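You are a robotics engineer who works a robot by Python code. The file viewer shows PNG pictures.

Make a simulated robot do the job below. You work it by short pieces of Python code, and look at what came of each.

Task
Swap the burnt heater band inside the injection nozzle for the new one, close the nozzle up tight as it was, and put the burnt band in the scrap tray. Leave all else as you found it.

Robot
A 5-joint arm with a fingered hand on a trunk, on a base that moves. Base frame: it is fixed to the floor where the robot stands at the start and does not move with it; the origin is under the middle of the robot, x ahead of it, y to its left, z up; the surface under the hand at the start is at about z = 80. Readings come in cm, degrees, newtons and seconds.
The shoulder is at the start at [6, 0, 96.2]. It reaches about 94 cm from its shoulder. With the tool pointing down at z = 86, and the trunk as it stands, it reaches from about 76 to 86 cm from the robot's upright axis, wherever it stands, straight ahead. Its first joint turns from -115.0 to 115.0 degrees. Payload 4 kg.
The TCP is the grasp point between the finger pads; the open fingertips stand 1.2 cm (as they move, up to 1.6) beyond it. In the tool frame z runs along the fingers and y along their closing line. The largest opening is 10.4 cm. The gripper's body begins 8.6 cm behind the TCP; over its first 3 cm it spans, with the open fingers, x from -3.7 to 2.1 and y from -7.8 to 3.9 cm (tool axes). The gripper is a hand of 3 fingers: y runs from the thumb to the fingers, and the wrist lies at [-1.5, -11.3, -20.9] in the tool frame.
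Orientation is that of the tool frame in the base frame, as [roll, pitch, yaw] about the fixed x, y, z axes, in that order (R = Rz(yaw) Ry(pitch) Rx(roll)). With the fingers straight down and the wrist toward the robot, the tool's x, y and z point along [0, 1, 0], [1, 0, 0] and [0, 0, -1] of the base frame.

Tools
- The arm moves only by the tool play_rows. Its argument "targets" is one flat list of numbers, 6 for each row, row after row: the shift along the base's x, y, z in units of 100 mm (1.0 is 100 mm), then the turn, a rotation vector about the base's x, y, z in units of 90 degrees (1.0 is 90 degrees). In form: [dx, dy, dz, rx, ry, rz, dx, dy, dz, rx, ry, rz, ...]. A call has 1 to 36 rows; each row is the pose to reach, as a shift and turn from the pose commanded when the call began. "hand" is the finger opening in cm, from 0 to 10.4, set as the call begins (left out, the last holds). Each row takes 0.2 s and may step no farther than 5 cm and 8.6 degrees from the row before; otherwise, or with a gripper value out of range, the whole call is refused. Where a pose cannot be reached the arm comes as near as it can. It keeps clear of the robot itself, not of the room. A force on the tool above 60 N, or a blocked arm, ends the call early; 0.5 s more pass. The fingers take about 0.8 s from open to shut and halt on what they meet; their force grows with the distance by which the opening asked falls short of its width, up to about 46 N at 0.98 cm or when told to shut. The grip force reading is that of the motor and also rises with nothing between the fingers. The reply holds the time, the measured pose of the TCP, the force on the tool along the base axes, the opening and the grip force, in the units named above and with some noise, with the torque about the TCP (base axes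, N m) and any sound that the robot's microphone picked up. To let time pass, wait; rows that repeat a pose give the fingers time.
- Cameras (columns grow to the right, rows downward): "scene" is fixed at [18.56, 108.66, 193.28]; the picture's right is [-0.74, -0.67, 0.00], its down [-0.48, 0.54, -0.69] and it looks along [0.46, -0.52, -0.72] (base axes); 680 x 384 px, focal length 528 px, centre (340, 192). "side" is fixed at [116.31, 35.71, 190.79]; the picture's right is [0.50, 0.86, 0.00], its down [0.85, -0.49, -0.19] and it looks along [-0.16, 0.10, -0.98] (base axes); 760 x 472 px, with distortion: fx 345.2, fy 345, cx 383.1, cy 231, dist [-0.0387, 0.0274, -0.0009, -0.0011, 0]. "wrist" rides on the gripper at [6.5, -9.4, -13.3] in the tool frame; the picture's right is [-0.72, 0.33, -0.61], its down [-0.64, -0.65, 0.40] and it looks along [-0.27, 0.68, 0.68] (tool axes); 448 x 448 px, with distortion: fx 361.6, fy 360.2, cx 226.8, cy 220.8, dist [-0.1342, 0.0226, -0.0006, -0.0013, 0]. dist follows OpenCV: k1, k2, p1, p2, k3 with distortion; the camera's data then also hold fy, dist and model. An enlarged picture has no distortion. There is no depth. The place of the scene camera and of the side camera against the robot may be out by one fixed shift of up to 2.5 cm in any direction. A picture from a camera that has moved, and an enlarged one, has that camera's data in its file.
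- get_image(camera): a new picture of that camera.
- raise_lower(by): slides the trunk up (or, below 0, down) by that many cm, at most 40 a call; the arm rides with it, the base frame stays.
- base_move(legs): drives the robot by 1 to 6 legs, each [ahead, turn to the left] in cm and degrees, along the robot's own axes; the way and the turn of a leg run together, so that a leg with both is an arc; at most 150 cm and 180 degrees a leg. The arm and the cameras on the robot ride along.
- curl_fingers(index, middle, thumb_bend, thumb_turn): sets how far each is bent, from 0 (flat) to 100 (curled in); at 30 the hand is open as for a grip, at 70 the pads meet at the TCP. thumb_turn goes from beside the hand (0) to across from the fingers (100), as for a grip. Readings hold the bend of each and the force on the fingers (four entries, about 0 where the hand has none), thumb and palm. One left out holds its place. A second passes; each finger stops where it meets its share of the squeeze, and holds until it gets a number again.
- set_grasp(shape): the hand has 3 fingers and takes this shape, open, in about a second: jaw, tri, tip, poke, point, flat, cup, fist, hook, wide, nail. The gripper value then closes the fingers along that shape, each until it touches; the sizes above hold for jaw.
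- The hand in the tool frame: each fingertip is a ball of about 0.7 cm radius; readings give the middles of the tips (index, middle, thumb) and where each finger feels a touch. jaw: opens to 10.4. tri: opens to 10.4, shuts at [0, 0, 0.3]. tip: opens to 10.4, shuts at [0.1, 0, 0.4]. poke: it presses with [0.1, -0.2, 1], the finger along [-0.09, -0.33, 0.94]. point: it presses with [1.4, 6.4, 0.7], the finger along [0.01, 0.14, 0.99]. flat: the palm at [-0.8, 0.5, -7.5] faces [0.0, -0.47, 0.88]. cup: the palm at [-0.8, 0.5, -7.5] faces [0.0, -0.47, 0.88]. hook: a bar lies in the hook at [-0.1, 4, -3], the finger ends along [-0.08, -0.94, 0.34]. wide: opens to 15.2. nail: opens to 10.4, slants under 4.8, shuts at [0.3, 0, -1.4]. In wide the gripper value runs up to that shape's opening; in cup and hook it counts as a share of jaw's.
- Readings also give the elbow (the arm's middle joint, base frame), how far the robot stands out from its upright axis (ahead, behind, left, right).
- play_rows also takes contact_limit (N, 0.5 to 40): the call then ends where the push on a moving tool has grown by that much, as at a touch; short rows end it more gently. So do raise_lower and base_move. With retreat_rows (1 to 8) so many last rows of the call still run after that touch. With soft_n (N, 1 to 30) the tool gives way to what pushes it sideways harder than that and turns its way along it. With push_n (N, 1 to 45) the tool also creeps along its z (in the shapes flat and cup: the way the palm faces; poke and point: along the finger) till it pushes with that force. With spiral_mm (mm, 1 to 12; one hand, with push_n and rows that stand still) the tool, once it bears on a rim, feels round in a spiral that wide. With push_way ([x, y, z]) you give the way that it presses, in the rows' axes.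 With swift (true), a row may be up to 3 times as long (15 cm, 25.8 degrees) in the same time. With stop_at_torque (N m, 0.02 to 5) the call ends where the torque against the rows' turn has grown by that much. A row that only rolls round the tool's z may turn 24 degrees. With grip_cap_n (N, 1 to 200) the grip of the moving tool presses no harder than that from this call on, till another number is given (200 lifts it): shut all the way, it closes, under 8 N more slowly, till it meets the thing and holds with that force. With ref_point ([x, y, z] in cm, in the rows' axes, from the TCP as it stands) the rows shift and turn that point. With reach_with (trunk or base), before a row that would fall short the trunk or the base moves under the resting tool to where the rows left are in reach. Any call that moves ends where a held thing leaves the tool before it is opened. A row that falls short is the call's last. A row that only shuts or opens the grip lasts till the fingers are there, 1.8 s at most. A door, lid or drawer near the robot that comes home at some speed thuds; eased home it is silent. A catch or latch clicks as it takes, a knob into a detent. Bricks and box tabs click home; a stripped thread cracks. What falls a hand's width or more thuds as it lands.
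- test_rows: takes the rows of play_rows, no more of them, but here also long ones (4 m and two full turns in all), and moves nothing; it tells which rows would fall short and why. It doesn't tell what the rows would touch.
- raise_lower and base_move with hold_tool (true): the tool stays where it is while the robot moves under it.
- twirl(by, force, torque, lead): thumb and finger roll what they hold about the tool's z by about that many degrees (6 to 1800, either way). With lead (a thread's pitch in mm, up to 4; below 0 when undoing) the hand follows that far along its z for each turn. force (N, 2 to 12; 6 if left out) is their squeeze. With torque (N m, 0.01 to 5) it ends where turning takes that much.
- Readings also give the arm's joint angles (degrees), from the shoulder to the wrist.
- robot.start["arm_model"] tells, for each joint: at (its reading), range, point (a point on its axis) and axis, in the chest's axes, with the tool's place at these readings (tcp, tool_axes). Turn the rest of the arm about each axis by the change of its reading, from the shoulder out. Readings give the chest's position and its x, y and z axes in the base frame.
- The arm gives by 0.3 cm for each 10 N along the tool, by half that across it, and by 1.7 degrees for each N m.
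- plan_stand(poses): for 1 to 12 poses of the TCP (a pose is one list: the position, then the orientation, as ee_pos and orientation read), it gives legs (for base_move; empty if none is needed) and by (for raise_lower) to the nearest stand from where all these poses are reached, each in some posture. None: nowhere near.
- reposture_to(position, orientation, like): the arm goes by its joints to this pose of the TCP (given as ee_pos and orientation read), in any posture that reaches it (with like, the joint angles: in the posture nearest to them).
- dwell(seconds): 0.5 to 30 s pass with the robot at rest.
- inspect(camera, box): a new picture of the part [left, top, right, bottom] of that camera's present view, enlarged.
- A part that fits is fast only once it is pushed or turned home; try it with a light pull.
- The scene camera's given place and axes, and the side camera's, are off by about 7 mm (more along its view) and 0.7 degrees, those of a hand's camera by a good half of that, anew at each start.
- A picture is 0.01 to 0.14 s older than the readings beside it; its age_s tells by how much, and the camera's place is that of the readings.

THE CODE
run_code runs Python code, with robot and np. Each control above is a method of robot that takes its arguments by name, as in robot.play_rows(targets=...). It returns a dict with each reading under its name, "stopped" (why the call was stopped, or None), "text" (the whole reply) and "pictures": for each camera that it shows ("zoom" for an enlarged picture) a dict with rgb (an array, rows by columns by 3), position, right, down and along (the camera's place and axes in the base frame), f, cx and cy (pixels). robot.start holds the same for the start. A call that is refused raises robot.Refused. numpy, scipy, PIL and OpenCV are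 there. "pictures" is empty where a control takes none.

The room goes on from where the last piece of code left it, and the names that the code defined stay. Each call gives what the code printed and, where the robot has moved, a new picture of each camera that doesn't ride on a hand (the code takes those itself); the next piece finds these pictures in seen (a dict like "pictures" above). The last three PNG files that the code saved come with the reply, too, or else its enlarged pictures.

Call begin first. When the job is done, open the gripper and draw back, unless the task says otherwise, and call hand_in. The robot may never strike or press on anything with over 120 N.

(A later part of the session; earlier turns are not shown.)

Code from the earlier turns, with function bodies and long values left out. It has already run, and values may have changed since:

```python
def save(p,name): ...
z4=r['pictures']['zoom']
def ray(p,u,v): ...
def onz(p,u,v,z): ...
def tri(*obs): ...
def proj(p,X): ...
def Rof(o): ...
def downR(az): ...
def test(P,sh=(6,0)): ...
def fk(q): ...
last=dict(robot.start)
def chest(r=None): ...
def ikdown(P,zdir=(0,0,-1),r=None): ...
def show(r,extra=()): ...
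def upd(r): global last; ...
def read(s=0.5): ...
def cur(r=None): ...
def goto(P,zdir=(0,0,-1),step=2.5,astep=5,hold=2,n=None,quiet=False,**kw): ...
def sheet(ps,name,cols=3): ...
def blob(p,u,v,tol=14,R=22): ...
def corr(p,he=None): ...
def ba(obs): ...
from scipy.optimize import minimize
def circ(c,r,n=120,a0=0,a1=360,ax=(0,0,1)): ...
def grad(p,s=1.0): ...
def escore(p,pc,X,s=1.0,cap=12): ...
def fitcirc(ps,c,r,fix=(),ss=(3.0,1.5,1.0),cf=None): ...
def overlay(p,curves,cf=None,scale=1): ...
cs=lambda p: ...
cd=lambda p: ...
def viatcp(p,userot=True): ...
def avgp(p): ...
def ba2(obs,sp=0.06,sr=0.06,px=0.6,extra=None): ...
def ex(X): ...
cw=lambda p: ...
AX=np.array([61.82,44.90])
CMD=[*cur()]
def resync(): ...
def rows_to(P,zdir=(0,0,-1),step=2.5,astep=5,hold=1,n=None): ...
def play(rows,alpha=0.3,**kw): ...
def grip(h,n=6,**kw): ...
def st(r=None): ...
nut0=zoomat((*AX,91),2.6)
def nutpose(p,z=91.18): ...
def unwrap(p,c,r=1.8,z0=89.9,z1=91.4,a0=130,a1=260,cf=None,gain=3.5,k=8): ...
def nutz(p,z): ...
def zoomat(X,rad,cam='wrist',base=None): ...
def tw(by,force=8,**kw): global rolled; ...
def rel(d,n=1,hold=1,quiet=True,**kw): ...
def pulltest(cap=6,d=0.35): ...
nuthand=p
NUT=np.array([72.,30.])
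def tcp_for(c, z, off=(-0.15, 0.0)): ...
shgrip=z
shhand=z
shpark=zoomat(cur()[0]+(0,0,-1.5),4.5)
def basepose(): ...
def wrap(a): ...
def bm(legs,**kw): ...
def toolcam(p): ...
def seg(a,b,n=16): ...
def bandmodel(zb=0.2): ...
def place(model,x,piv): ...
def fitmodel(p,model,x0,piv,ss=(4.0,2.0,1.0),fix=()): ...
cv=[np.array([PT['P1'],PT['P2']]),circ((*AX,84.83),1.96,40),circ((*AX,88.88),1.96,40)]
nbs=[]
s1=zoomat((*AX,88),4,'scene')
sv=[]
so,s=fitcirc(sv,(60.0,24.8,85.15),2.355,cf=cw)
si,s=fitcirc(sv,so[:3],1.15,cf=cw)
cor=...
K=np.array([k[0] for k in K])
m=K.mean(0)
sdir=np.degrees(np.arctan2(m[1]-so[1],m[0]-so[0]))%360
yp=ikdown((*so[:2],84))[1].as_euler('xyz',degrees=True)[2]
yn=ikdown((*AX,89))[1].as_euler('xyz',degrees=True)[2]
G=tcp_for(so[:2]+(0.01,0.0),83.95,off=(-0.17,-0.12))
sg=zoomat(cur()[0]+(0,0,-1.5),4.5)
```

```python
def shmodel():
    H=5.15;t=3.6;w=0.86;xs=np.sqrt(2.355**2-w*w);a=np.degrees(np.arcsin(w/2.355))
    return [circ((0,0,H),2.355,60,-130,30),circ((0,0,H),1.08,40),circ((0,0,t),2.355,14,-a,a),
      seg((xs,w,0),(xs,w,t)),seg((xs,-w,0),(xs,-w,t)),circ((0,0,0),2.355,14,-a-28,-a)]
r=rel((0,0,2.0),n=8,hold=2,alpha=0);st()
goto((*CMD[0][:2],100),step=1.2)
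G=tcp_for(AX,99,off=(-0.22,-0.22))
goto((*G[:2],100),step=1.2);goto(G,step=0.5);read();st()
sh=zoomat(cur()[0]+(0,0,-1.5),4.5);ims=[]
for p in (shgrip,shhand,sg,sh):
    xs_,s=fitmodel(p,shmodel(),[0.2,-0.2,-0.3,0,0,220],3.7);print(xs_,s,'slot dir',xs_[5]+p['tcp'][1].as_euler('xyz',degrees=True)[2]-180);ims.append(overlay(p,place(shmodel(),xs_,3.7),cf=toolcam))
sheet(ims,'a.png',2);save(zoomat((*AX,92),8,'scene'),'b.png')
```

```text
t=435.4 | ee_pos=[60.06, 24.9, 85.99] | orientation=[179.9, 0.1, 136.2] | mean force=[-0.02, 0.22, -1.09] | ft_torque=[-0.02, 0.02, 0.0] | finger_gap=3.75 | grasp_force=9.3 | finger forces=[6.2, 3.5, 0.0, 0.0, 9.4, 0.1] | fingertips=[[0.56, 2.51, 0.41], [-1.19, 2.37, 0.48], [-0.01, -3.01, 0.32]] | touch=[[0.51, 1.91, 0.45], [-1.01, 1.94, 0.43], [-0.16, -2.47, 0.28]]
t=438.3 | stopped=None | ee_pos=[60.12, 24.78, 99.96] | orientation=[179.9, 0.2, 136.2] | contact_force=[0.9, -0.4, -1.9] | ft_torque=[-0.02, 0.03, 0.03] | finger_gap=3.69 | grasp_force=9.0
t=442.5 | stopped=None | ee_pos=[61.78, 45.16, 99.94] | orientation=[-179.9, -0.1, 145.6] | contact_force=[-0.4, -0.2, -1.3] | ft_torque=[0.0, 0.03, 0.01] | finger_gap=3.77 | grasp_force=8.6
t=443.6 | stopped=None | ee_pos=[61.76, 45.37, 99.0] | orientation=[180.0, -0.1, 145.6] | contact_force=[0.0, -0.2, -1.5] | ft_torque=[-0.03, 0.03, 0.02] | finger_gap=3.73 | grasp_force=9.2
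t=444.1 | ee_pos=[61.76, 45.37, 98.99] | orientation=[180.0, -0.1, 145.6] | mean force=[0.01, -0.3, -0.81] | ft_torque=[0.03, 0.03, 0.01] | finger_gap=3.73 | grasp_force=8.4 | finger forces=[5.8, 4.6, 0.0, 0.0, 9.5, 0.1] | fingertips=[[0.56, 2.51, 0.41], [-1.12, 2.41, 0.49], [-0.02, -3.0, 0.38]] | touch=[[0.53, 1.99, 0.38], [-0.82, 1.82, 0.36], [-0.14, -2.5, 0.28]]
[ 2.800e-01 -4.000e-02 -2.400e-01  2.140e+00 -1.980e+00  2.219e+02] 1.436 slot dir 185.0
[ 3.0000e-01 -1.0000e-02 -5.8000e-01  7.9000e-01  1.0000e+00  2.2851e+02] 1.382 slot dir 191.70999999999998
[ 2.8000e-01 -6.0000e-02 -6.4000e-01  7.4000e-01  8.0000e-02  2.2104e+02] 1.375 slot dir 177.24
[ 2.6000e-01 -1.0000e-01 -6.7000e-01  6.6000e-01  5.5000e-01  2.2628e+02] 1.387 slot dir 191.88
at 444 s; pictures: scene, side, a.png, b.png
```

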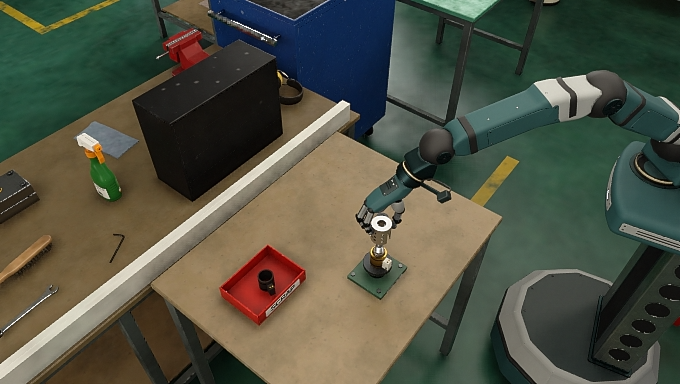

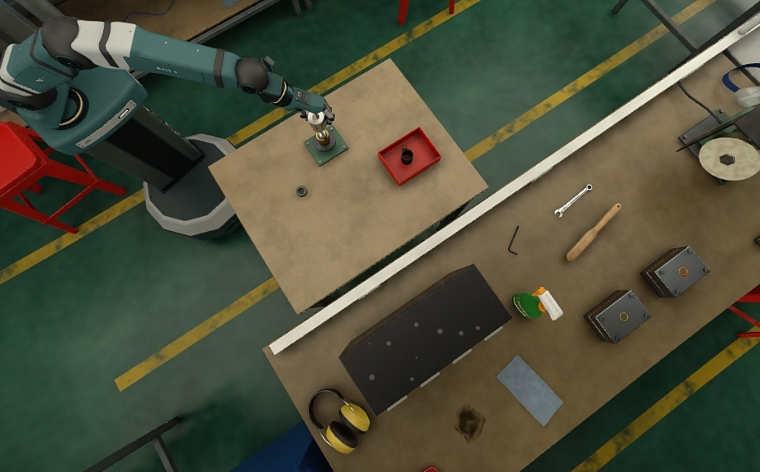

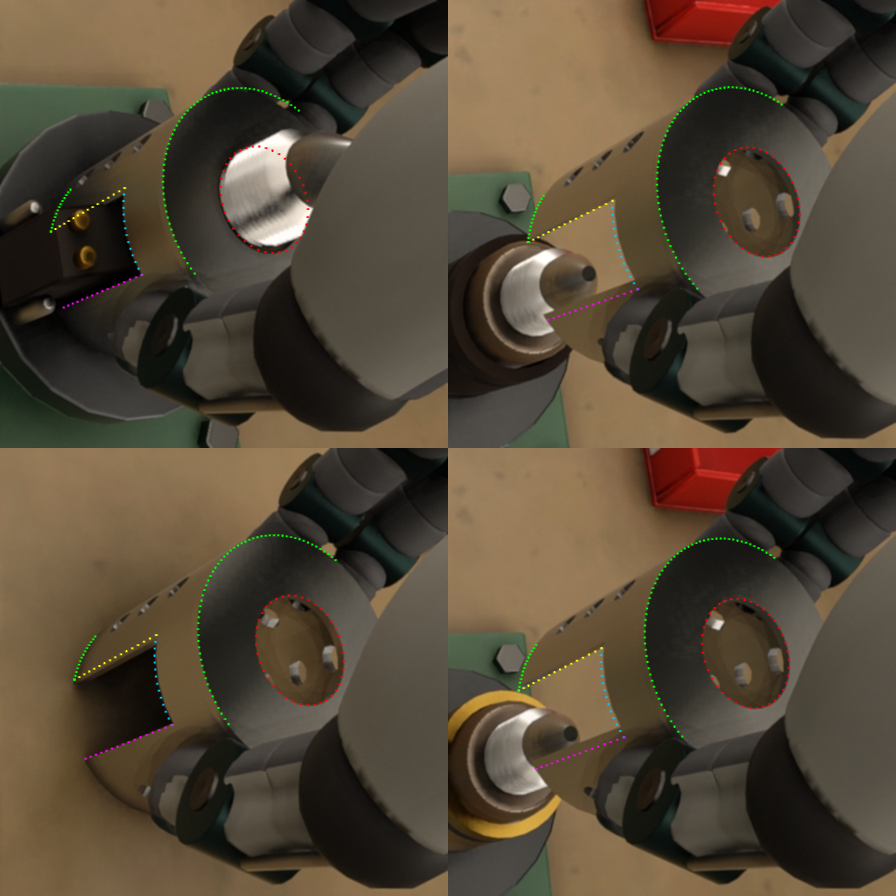

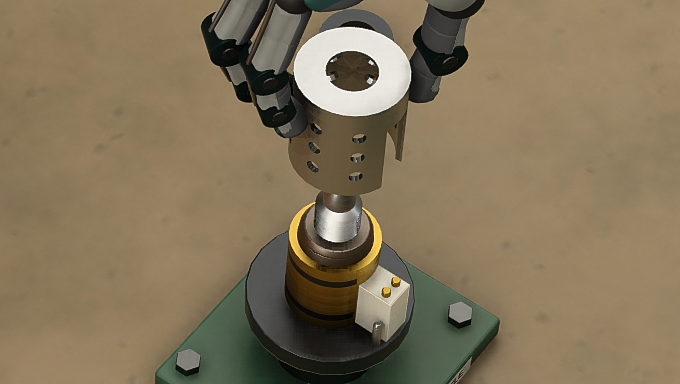

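```python
def shmodel2():
    m=shmodel();return [m[0],m[1],m[2],np.linspace(m[3][0],m[3][-1],30)]
ims=[]
for p in (shgrip,shhand,sg,sh):
    xs_,s=max((fitmodel(p,shmodel2(),[0.27,-0.1,-0.62,0,0,a],3.7,ss=(2.0,1.0)) for a in (219,224)),key=lambda t:t[1]);print(xs_,s,'slot dir',xs_[5]+p['tcp'][1].as_euler('xyz',degrees=True)[2]-180);ims.append(overlay(p,place(shmodel(),xs_,3.7),cf=toolcam))
sheet(ims,'a.png',2)
zc=zoomat(cur()[0]+(-2,-0.5,-2.5),2.6);sheet([zc,overlay(zc,place(shmodel(),xs_,3.7),cf=toolcam)],'b.png',2)
```

```text
[ 2.8000e-01 -4.0000e-02 -2.3000e-01  2.1400e+00 -1.9800e+00  2.2188e+02] 1.662 slot dir 184.98000000000002
[ 3.5000e-01  3.0000e-02 -6.2000e-01  7.3000e-01  9.0000e-02  2.2338e+02] 1.544 slot dir 186.57999999999998
[ 3.4000e-01 -1.0000e-02 -6.9000e-01  9.3000e-01 -1.0800e+00  2.1997e+02] 1.582 slot dir 176.16999999999996
[ 3.3000e-01 -2.0000e-02 -7.4000e-01  1.2300e+00 -2.8000e-01  2.2102e+02] 1.567 slot dir 186.62
at 444 s; pictures: a.png, b.png
```

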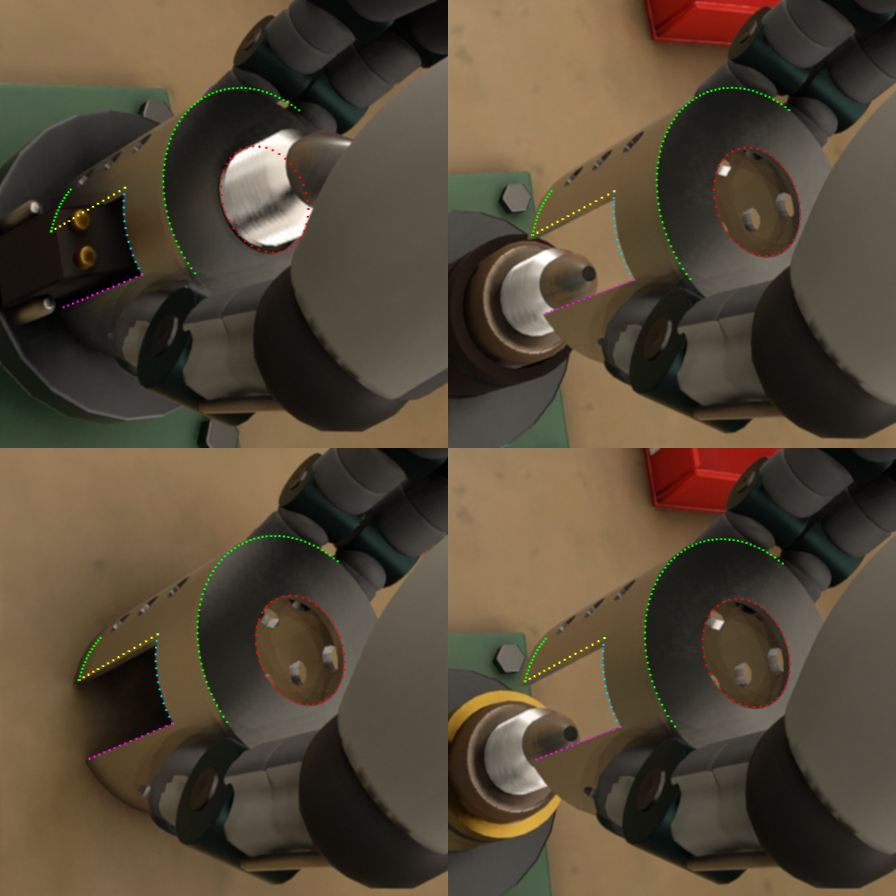

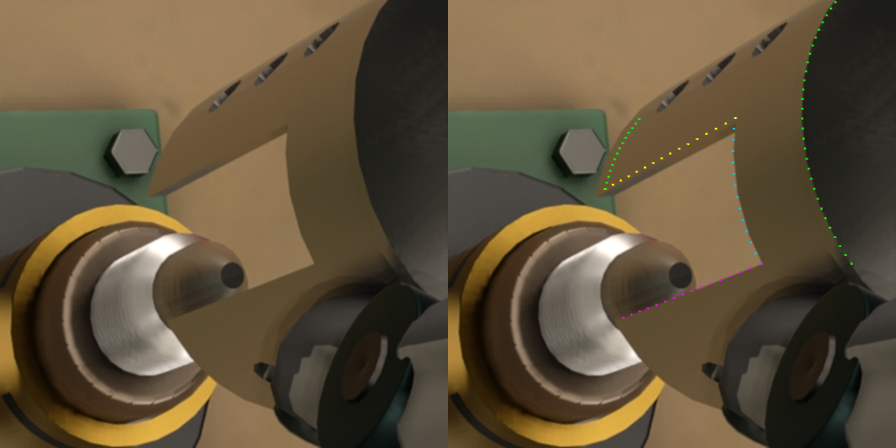

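```python
goto((*CMD[0][:2],103),step=1.2);goto((55,36,105),step=1.5)
goto((76,5,105),step=1.5)
bm([[0,48]])
q,R,e=ikdown((*AX,90));print(R.as_euler('xyz',degrees=True),q)
BC=np.array([61.79,44.92])
G=tcp_for(BC,99,off=(-0.21,-0.22))
goto((*G[:2],103),step=1.5);goto(G,step=0.8);goto((*G[:2],94),step=0.4,contact_limit=3);read();st()
sh=zoomat(cur()[0]+(0,0,-2.5),5)
xs_,s=max((fitmodel(sh,shmodel2(),[0.27,-0.1,-0.62,0,0,a],3.7,ss=(2.0,1.0)) for a in (219,224)),key=lambda t:t[1]);print(xs_,s,'slot dir',xs_[5]+last['orientation'][2]-180)
sheet([sh,zoomat((*AX,90),5,'scene')],'a.png',2)
```

```text
t=445.4 | stopped=None | ee_pos=[61.67, 45.28, 103.02] | orientation=[-179.9, -0.2, 145.7] | contact_force=[-0.2, 0.6, -1.2] | ft_torque=[0.0, 0.0, -0.03] | finger_gap=3.73 | grasp_force=9.1
t=447.7 | stopped=None | ee_pos=[54.91, 35.93, 104.96] | orientation=[-180.0, -0.2, 146.1] | contact_force=[-0.5, 0.6, -0.8] | ft_torque=[0.0, -0.04, 0.01] | finger_gap=3.73 | grasp_force=8.8
t=453.3 | stopped=None | ee_pos=[75.98, 5.03, 105.07] | orientation=[-179.8, 0.1, 111.3] | contact_force=[0.8, -0.5, -1.3] | ft_torque=[0.01, 0.0, 0.0] | finger_gap=3.73 | grasp_force=9.0
[ 15.06 -19.5   63.16] None [37.84, 42.22, 104.93] 3.73
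[ 1.79996709e+02 -6.60280710e-04  1.42122092e+02] [ 1.10512878e+01  5.47408391e+01  0.00000000e+00  6.58022319e+01
  0.00000000e+00  2.24314315e+01 -1.25786236e-02]
t=459.9 | stopped=None | ee_pos=[61.74, 45.1, 103.08] | orientation=[-179.8, 0.0, 142.3] | contact_force=[-0.6, -0.9, -1.2] | ft_torque=[-0.03, -0.02, 0.02] | finger_gap=3.7 | grasp_force=9.4
t=461.6 | stopped=None | ee_pos=[61.66, 45.18, 98.98] | orientation=[-179.9, -0.1, 142.3] | contact_force=[-0.4, 0.4, -1.2] | ft_torque=[-0.01, 0.02, 0.0] | finger_gap=3.71 | grasp_force=8.7
t=464.7 | stopped=None | ee_pos=[61.72, 45.12, 94.14] | orientation=[-179.9, 0.0, 142.3] | contact_force=[-0.6, -0.1, -1.5] | ft_torque=[0.04, -0.01, 0.03] | finger_gap=3.71 | grasp_force=8.9
t=465.2 | ee_pos=[61.73, 45.12, 94.15] | orientation=[-179.9, 0.0, 142.3] | mean force=[0.09, 0.04, -1.05] | ft_torque=[0.04, -0.02, -0.01] | finger_gap=3.71 | grasp_force=9.0 | finger forces=[4.9, 3.8, 0.0, 0.0, 8.3, 0.0] | fingertips=[[0.7, 2.5, 0.44], [-1.12, 2.41, 0.49], [-0.02, -2.99, 0.27]] | touch=[[0.51, 1.98, 0.48], [-1.02, 2.02, 0.37], [-0.07, -2.38, 0.36]]
[ 3.200e-01 -1.000e-02 -7.200e-01  4.600e-01  5.100e-01  2.217e+02] 1.645 slot dir 184.0
at 465 s; pictures: scene, side, a.png
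```

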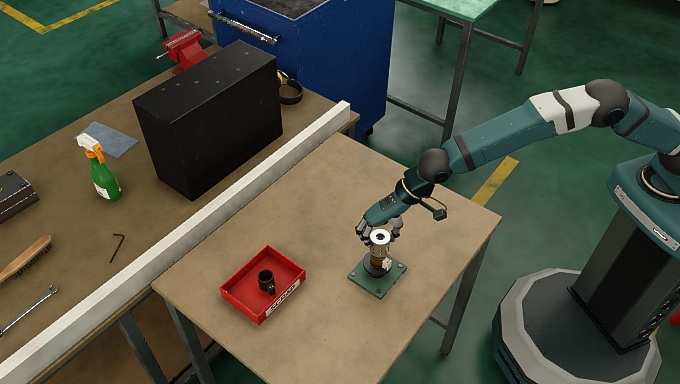

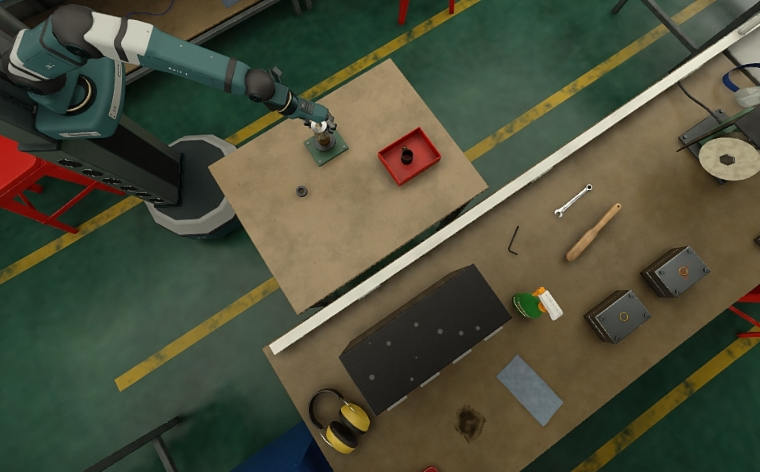

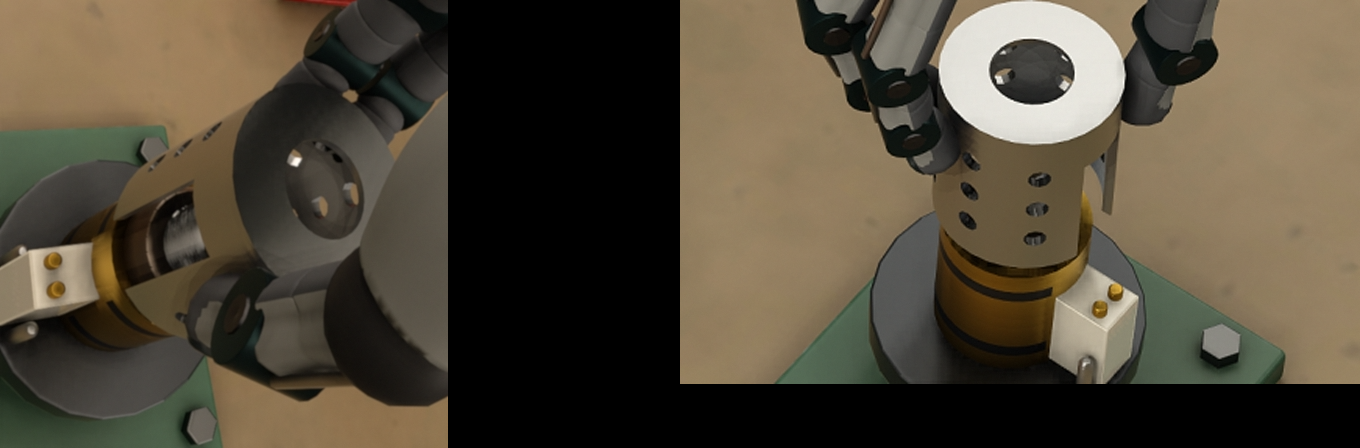

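```python
sS=zoomat((*AX,92.5),5,'scene')
ref,_=fitcirc([z4],(*AX,90.0),2.355,fix=(2,3),cf=cs);print('orig shroud',ref)
refb,_=fitcirc([s1],(*AX,88.9),1.96,fix=(2,3),cf=cs);print('band',refb)
zt=CMD[0][2]+1.15
now,_=fitcirc([sS],(*AX,zt),2.355,fix=(2,3),cf=cs);print('now top',now,CMD[0],last['ee_pos'])
sheet([overlay(sS,[circ(now[:3],2.355,40),circ((*now[:2],zt-5.15),2.355,40),circ(refb[:3],1.96,40)],cf=cs,scale=1.6)],'a.png')
```

```text
orig shroud [61.83  44.83  90.     2.355]
band [61.863 44.816 88.9    1.96 ]
now top [61.761 44.903 95.192  2.355] [61.74741749 45.19179989 94.042     ] [61.73, 45.12, 94.15]
at 465 s; pictures: a.png
```

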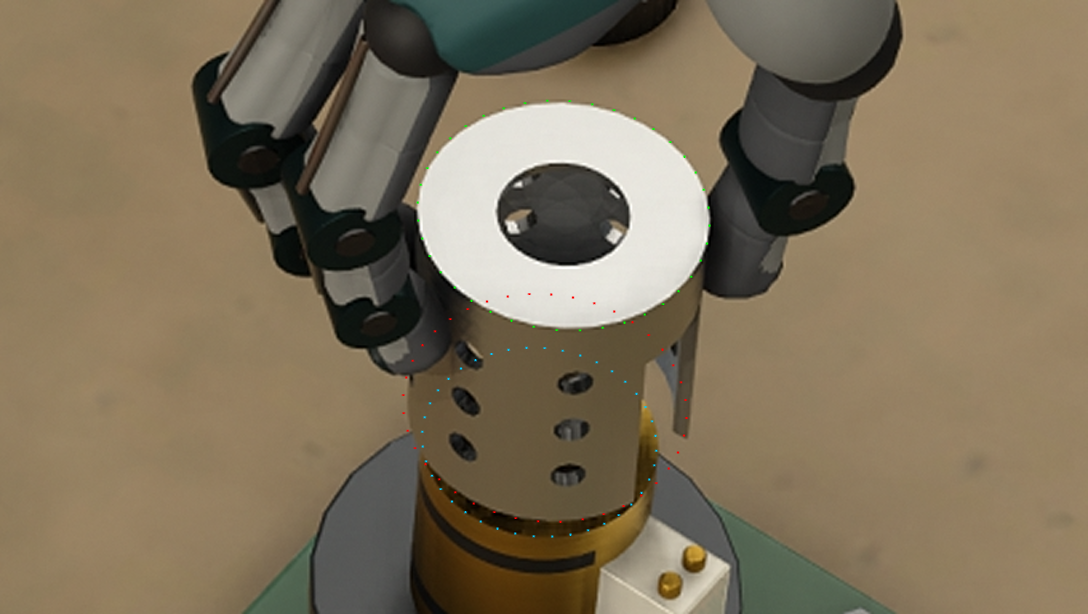

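```python
P=CMD[0]+(0.06,0.0,0)
r=goto((*P[:2],92.2),step=0.1,contact_limit=3,alpha=0);read();st()
a1=zoomat((60.5,44.8,88.5),4);b1=zoomat((*AX,89),5,'scene')
if not r['stopped']:
    r=goto((*P[:2],90.8),step=0.1,contact_limit=3,alpha=0);read();st()
sheet([a1,b1,zoomat((60.5,44.8,88),4),zoomat((*AX,89),5,'scene')],'a.png',2)
```

```text
t=469.6 | stopped=None | ee_pos=[61.66, 45.19, 92.35] | orientation=[-179.9, 0.0, 142.3] | contact_force=[-1.4, -0.4, -1.3] | ft_torque=[-0.03, -0.01, -0.01] | finger_gap=3.71 | grasp_force=9.1
t=470.1 | ee_pos=[61.66, 45.19, 92.36] | orientation=[-179.9, 0.0, 142.3] | mean force=[-0.02, -0.33, -1.24] | ft_torque=[0.0, -0.02, -0.01] | finger_gap=3.71 | grasp_force=9.3 | finger forces=[4.8, 3.8, 0.1, 0.1, 8.3, 0.0] | fingertips=[[0.7, 2.5, 0.44], [-1.12, 2.41, 0.49], [-0.02, -2.99, 0.27]] | touch=[[0.53, 2.05, 0.44], [-1.05, 2.03, 0.38], [-0.14, -2.48, 0.29]]
t=473.5 | stopped=None | ee_pos=[61.9, 45.14, 90.89] | orientation=[-179.9, 0.0, 142.3] | contact_force=[0.7, 0.3, -1.8] | ft_torque=[0.0, 0.02, 0.02] | finger_gap=3.71 | grasp_force=8.6
t=474.0 | ee_pos=[61.9, 45.14, 90.9] | orientation=[-179.9, 0.0, 142.3] | mean force=[-0.35, -0.16, -1.15] | ft_torque=[0.0, 0.03, 0.0] | finger_gap=3.71 | grasp_force=9.0 | finger forces=[6.0, 3.9, 0.1, 0.0, 9.0, 0.0] | fingertips=[[0.7, 2.5, 0.44], [-1.12, 2.41, 0.49], [-0.02, -2.99, 0.27]] | touch=[[0.51, 1.99, 0.39], [-0.86, 1.97, 0.37], [-0.12, -2.52, 0.29]]
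at 474 s; pictures: scene, side, a.png
```

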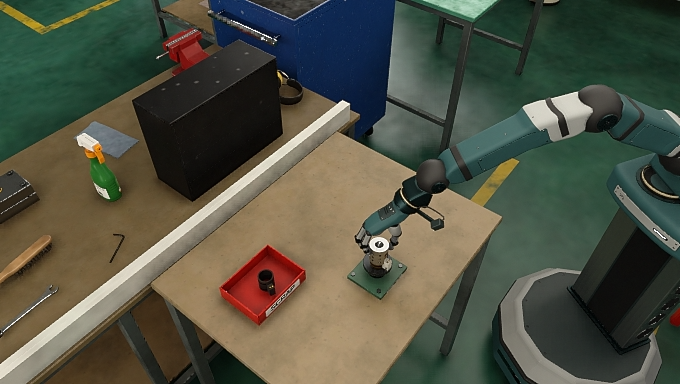

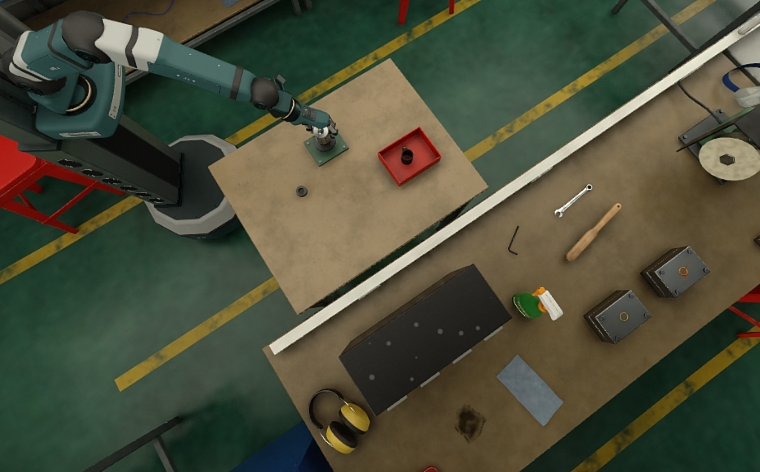

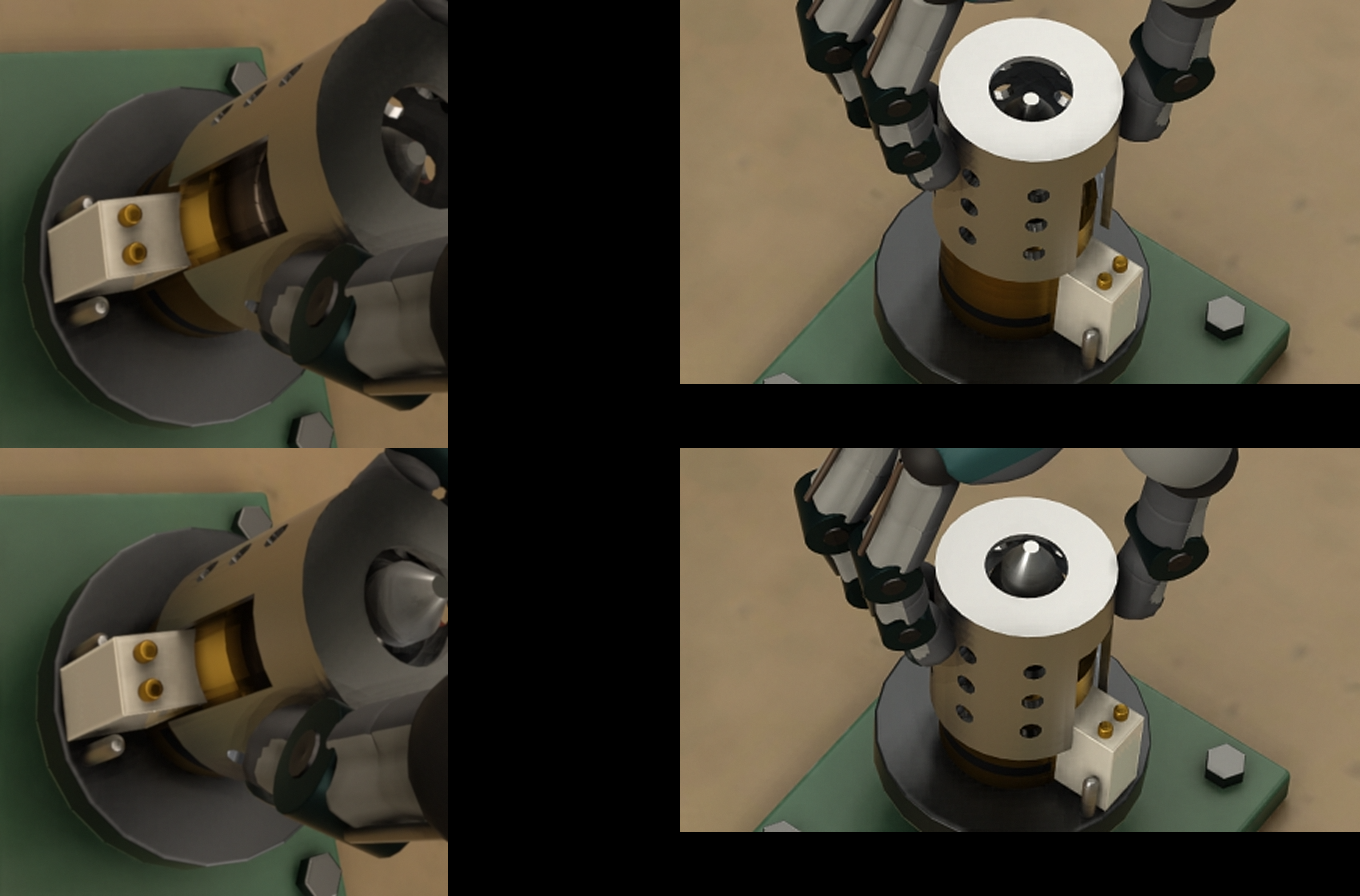

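```python
r=goto((*P[:2],88.3),step=0.1,hold=0,contact_limit=4,alpha=0);read();st()
b1=zoomat((*AX,89),5,'scene')
print(fitcirc([b1],(*AX,90.0),2.355,fix=(2,3),cf=cs),ref)
sheet([zoomat((60.5,44.8,88),4),b1],'a.png',2)
```

```text
t=479.1 | stopped=stopped in row 23: the force on the tool changed by as much as was asked; the commanded pose now lies on the row's line, as far along as the tool got | ee_pos=[61.7, 45.18, 89.05] | orientation=[-179.9, 0.0, 142.3] | contact_force=[-0.1, 0.5, 0.3] | ft_torque=[-0.04, -0.03, 0.05] | finger_gap=3.77 | grasp_force=8.9
t=479.6 | ee_pos=[61.71, 45.17, 89.06] | orientation=[-179.9, 0.0, 142.3] | mean force=[-0.03, 0.05, 0.91] | ft_torque=[0.0, 0.02, -0.01] | finger_gap=3.74 | grasp_force=9.0 | finger forces=[5.1, 4.1, 0.1, 0.1, 8.9, 0.0] | fingertips=[[0.62, 2.47, 0.4], [-1.12, 2.41, 0.49], [0.16, -3.02, 0.26]] | touch=[[0.56, 2.05, 0.36], [-1.06, 1.86, 0.42], [-0.05, -2.44, 0.35]]
(array([61.794, 44.839, 90.   ,  2.355]), np.float64(2.943)) [61.83  44.83  90.     2.355]
at 480 s; pictures: scene, side, a.png
```

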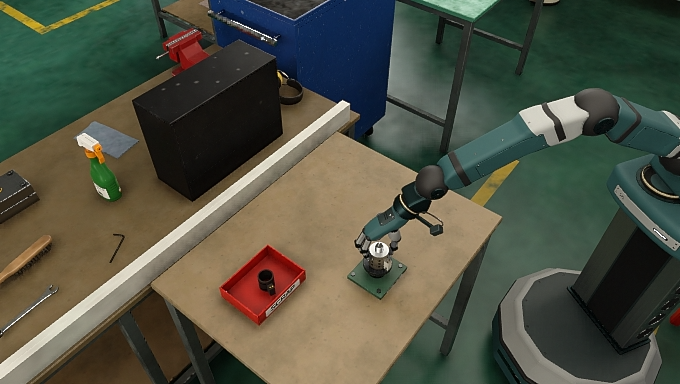

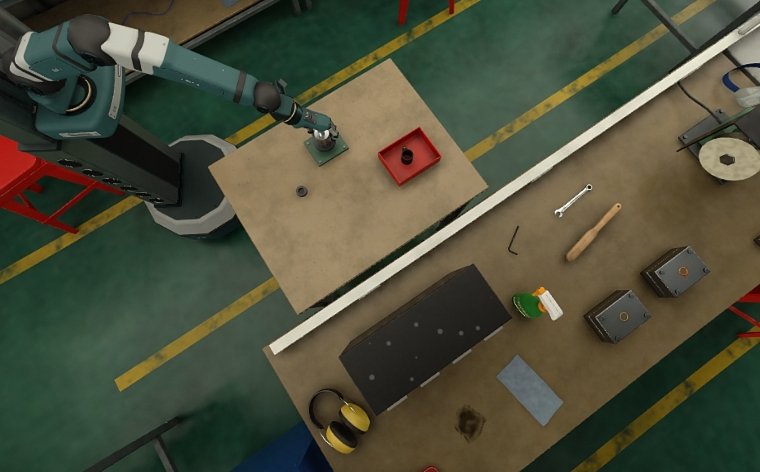

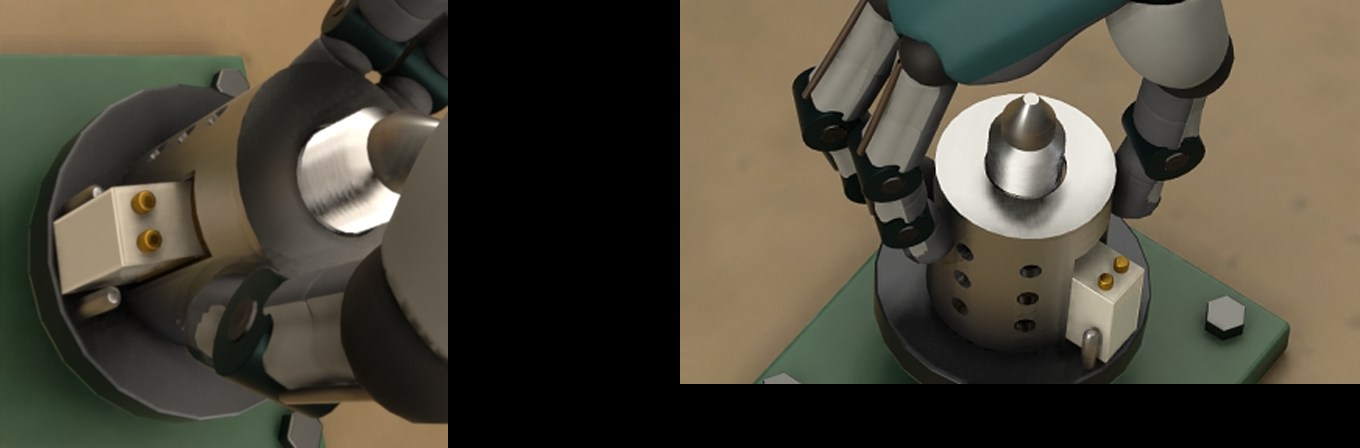

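```python
grip(7.0,n=6);st()
goto((*CMD[0][:2],98),step=0.8)
b1=zoomat((*AX,89),5,'scene');print(fitcirc([b1],(*AX,90.0),2.355,fix=(2,3),cf=cs),ref)
goto((68,28,98),step=2)
r=upd(robot.set_grasp(shape='tip'))
nv=[]
for P in [(68,26,92),(72,25,89),(72,30,88)]:
    goto(P);read();nv.append(zoomat((*NUT,80.8),3.3))
no,s=fitcirc(nv,(*NUT,81.2),1.8,fix=(2,),cf=cw);print(no,s)
ni,s=fitcirc(nv,no[:3],1.02,fix=(2,),cf=cw);print(ni,s)
sheet([overlay(p,[circ(no[:3],no[3],40),circ(ni[:3],ni[3],30)],cf=cw) for p in nv],'a.png',3);save(b1,'b.png')
```

```text
t=481.7 | ee_pos=[61.7, 45.18, 89.03] | orientation=[-179.9, 0.0, 142.3] | mean force=[-0.01, -0.05, 0.33] | ft_torque=[0.02, 0.03, -0.01] | finger_gap=7.23 | grasp_force=0.1 | finger forces=[0.0, 0.0, 0.0, 0.0, 0.1, 0.1] | fingertips=[[0.58, 4.17, 0.43], [-1.13, 4.2, 0.38], [0.02, -4.28, 0.29]]
t=484.6 | stopped=None | ee_pos=[61.85, 45.19, 97.87] | orientation=[-179.9, 0.0, 142.3] | contact_force=[-0.3, -1.1, 0.4] | ft_torque=[-0.01, 0.0, 0.02] | finger_gap=7.23 | grasp_force=0.1
(array([61.797, 44.828, 90.   ,  2.355]), np.float64(2.986)) [61.83  44.83  90.     2.355]
t=487.1 | stopped=None | ee_pos=[68.08, 28.1, 97.92] | orientation=[179.7, 0.0, 128.9] | contact_force=[-0.7, -0.1, -0.1] | ft_torque=[0.02, -0.01, 0.0] | finger_gap=7.23 | grasp_force=0.1
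t=489.2 | stopped=None | ee_pos=[68.05, 25.98, 91.92] | orientation=[179.7, 0.0, 127.3] | contact_force=[-0.1, 0.3, 1.3] | ft_torque=[-0.01, 0.03, 0.01] | finger_gap=9.42 | grasp_force=0.0
t=491.6 | stopped=None | ee_pos=[72.09, 24.94, 88.96] | orientation=[179.9, 0.0, 124.6] | contact_force=[0.1, 0.2, 0.3] | ft_torque=[0.01, 0.0, 0.0] | finger_gap=9.48 | grasp_force=0.2
t=493.7 | stopped=None | ee_pos=[71.93, 29.88, 88.11] | orientation=[-179.8, 0.0, 128.0] | contact_force=[0.1, 0.2, -0.8] | ft_torque=[-0.04, -0.02, 0.03] | finger_gap=9.48 | grasp_force=0.0
[71.858 29.967 81.2    1.811] 1.025
[71.964 30.009 81.2    1.022] 0.825
at 495 s; pictures: scene, side, a.png, b.png
```

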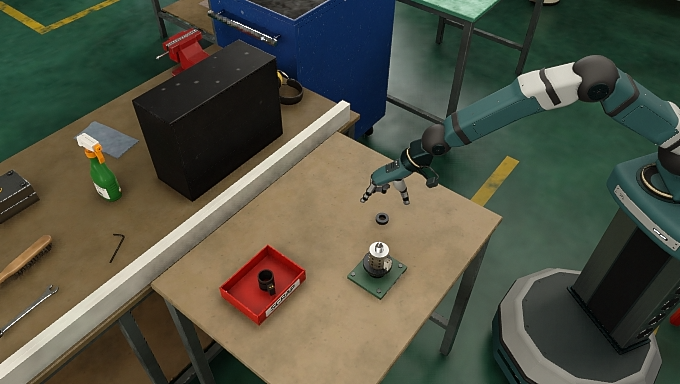

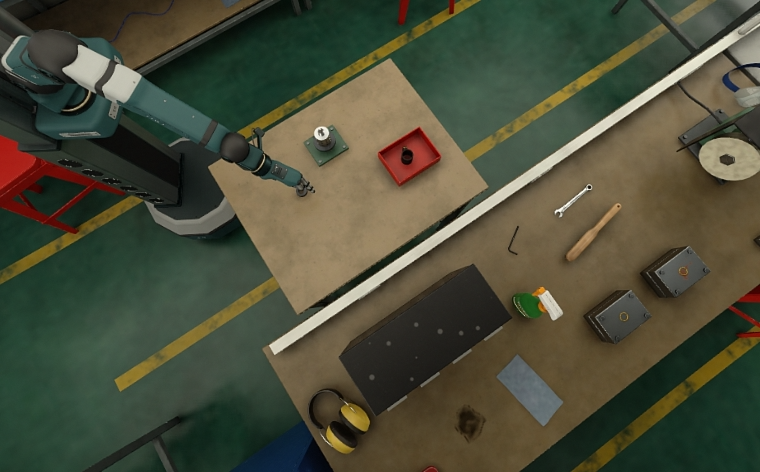

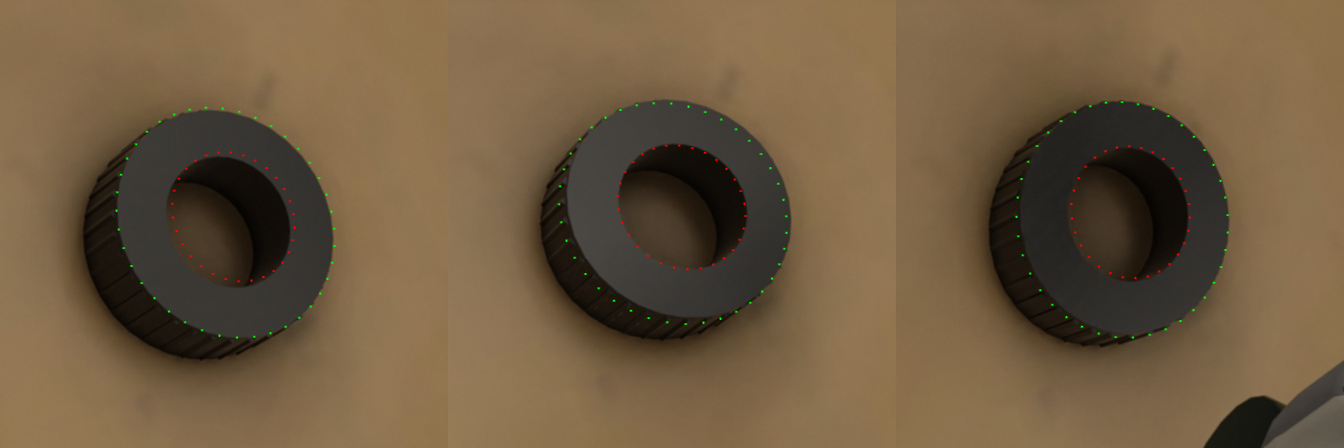

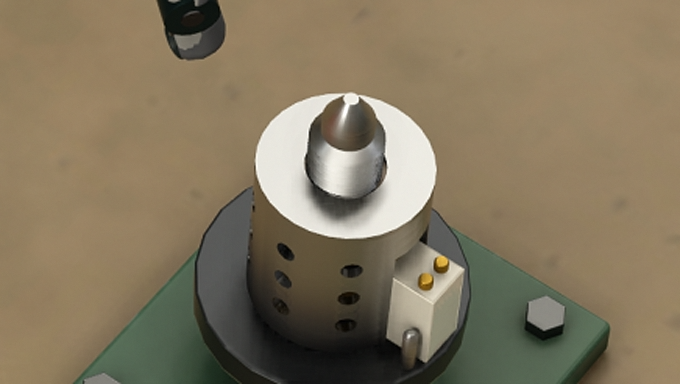

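```python
N=np.array([71.93,30.0])
goto((*N,83.5),hand=5.0,step=0.8)
goto((*N,81.35),step=0.25,contact_limit=3);read();st()
def nuthandfit(p,z):
    pc=toolcam(p)
    def sc2(c,s): return escore(p,pc,circ(c,1.8,60,-170,170)[np.r_[0:60]],s)+escore(p,pc,circ(c,1.02,60),s)
    x=np.array([0.,0.])
    for s in (4.0,2.0,1.0):
        o=minimize(lambda y:-sc2((*y,z),s),x,method='Nelder-Mead',options=dict(initial_simplex=np.vstack([x,x+np.eye(2)*0.03*s]),xatol=2e-3));x=o.x
    return x.round(3),round(-o.fun,2)
print('ref in hand',nuthandfit(nuthand,-0.03),'ref on stem',nuthandfit(nut0,0.05))
p=zoomat(cur()[0]+(0,0,-0.5),3);zt=81.2-(CMD[0][2]+last['ee_pos'][2])/2
c,s=nuthandfit(p,zt);print(c,s,zt)
sheet([overlay(p,[circ((*c,zt),1.8,40),circ((*c,zt),1.02,30)],cf=toolcam),nuthand],'a.png',2)
```

```text
t=498.3 | stopped=None | ee_pos=[71.91, 30.07, 83.51] | orientation=[-179.9, 0.0, 128.0] | contact_force=[0.7, -0.3, -0.9] | ft_torque=[0.0, 0.03, -0.02] | finger_gap=4.99 | grasp_force=0.1
t=500.7 | stopped=None | ee_pos=[71.87, 30.03, 81.27] | orientation=[-179.9, 0.0, 128.0] | contact_force=[0.9, 0.3, 0.8] | ft_torque=[-0.02, 0.0, -0.03] | finger_gap=4.97 | grasp_force=0.0
t=501.2 | ee_pos=[71.86, 30.03, 81.27] | orientation=[-179.9, 0.0, 128.0] | mean force=[-0.28, -0.16, -0.06] | ft_torque=[0.0, -0.01, 0.03] | finger_gap=4.97 | grasp_force=0.1 | finger forces=[0.1, 0.0, 0.0, 0.0, 0.0, 0.0] | fingertips=[[-0.06, 3.17, 0.41], [-0.99, -0.46, -4.62], [-0.01, -3.34, 0.27]]
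ref in hand (array([-0.009, -0.071]), np.float64(2.57)) ref on stem (array([ 0.046, -0.031]), np.float64(2.88))
[-0.05  -0.114] 1.95 -0.09799999999999898
at 501 s; pictures: scene, side, a.png
```

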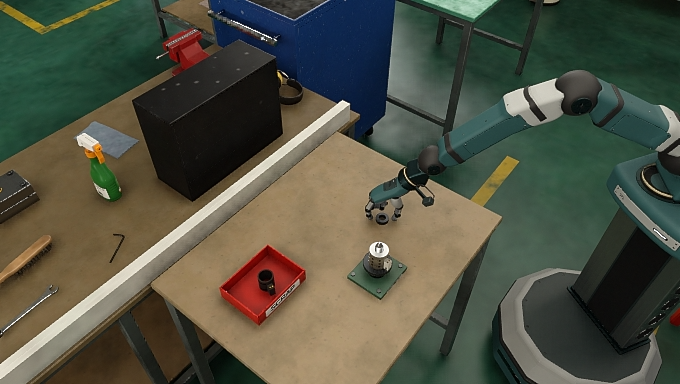

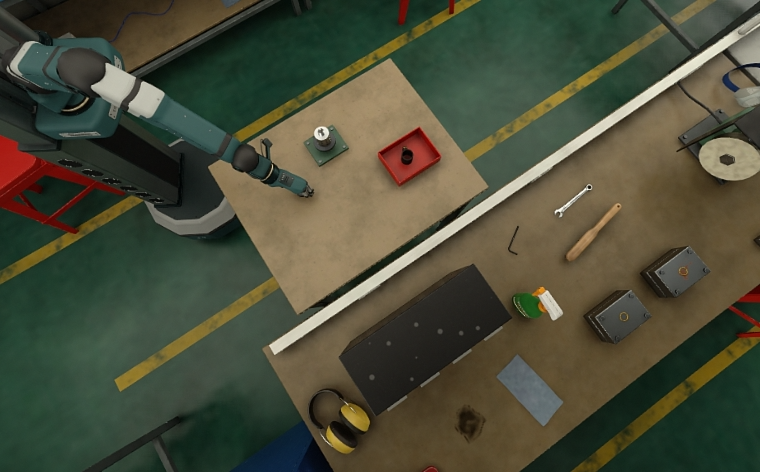

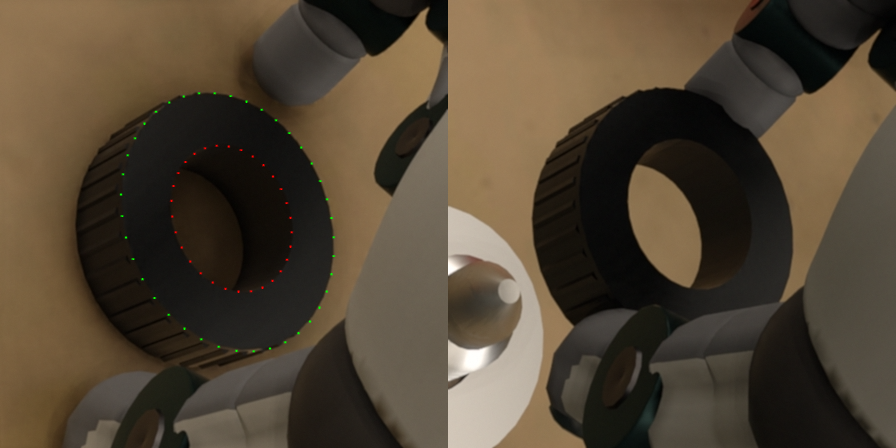

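```python
grip(0,n=10,grip_cap_n=6);read(1.5);st()
r=rel((0,0,2.0),n=6,hold=2,alpha=0);st()
goto((*CMD[0][:2],97),step=1.2)
G=tcp_for(AX,95,off=(0,-0.06))
goto((*G[:2],97),step=1.2);goto(G,step=0.4);read();st()
def nutmodel(): return [circ((0,0,1.2),1.8,70,-150,150),circ((0,0,1.2),1.02,50),circ((0,0,0),1.02,20,170,290),circ((0,0,0),1.82,20,-20,50)]
p=zoomat(cur()[0]+(0,0,-0.5),3);ims=[]
for q in (nuthand,p):
    xn,s=fitmodel(q,nutmodel(),[0,-0.07,-0.05,0,0,180],1.2,fix=(5,));print(xn,s);ims.append(overlay(q,place(nutmodel(),xn,1.2),cf=toolcam))
sheet(ims,'a.png',2);save(zoomat((*AX,92.5),4,'scene'),'b.png')
```

```text
t=505.7 | ee_pos=[71.86, 30.03, 81.27] | orientation=[-179.9, 0.0, 128.0] | mean force=[-0.26, 0.18, 0.03] | ft_torque=[-0.01, 0.01, -0.04] | finger_gap=2.93 | grasp_force=6.5 | finger forces=[6.1, 0.0, 0.0, 0.1, 6.2, 0.0] | fingertips=[[0.04, 2.08, 0.44], [-0.86, -0.28, -5.78], [-0.02, -2.53, 0.32]] | touch=[[0.17, 1.61, 0.48], None, [-0.11, -1.87, 0.29]]
t=507.4 | ee_pos=[72.0, 29.94, 83.28] | orientation=[-179.9, 0.0, 128.0] | mean force=[0.04, 0.15, -0.37] | ft_torque=[-0.03, -0.01, 0.01] | finger_gap=2.81 | grasp_force=6.1 | finger forces=[5.9, 0.0, 0.0, 0.0, 6.0, 0.0] | fingertips=[[0.04, 2.08, 0.44], [-0.85, -0.24, -5.96], [0.08, -2.52, 0.29]] | touch=[[0.18, 1.63, 0.29], None, [0.02, -1.88, 0.26]]
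t=510.3 | stopped=None | ee_pos=[71.85, 29.99, 96.99] | orientation=[180.0, 0.0, 128.0] | contact_force=[0.5, 0.0, -0.8] | ft_torque=[0.02, 0.02, 0.01] | finger_gap=2.89 | grasp_force=5.7
t=514.0 | stopped=None | ee_pos=[61.92, 44.9, 97.03] | orientation=[-179.9, -0.1, 142.3] | contact_force=[-0.3, 0.4, -1.3] | ft_torque=[-0.02, 0.03, -0.02] | finger_gap=2.89 | grasp_force=5.8
t=515.7 | stopped=None | ee_pos=[61.95, 44.99, 94.93] | orientation=[-179.9, -0.1, 142.3] | contact_force=[0.4, 0.7, -1.2] | ft_torque=[-0.01, 0.02, -0.01] | finger_gap=2.94 | grasp_force=5.9
t=516.2 | ee_pos=[61.95, 45.0, 94.94] | orientation=[-179.9, -0.1, 142.3] | mean force=[0.07, 0.26, -0.28] | ft_torque=[0.04, 0.02, -0.01] | finger_gap=2.94 | grasp_force=6.2 | finger forces=[6.3, 0.1, 0.0, 0.0, 6.3, 0.0] | fingertips=[[0.04, 2.08, 0.44], [-0.85, -0.24, -5.96], [-0.1, -2.49, 0.32]] | touch=[[0.13, 1.67, 0.36], None, [-0.08, -1.92, 0.27]]
[ 5.0e-02  4.0e-02 -1.7e-01  9.5e-01 -8.5e-01  1.8e+02] 1.547
[ 8.00e-02 -8.00e-02 -3.00e-01  3.30e-01 -1.58e+00  1.80e+02] 1.521
at 516 s; pictures: scene, side, a.png, b.png
```

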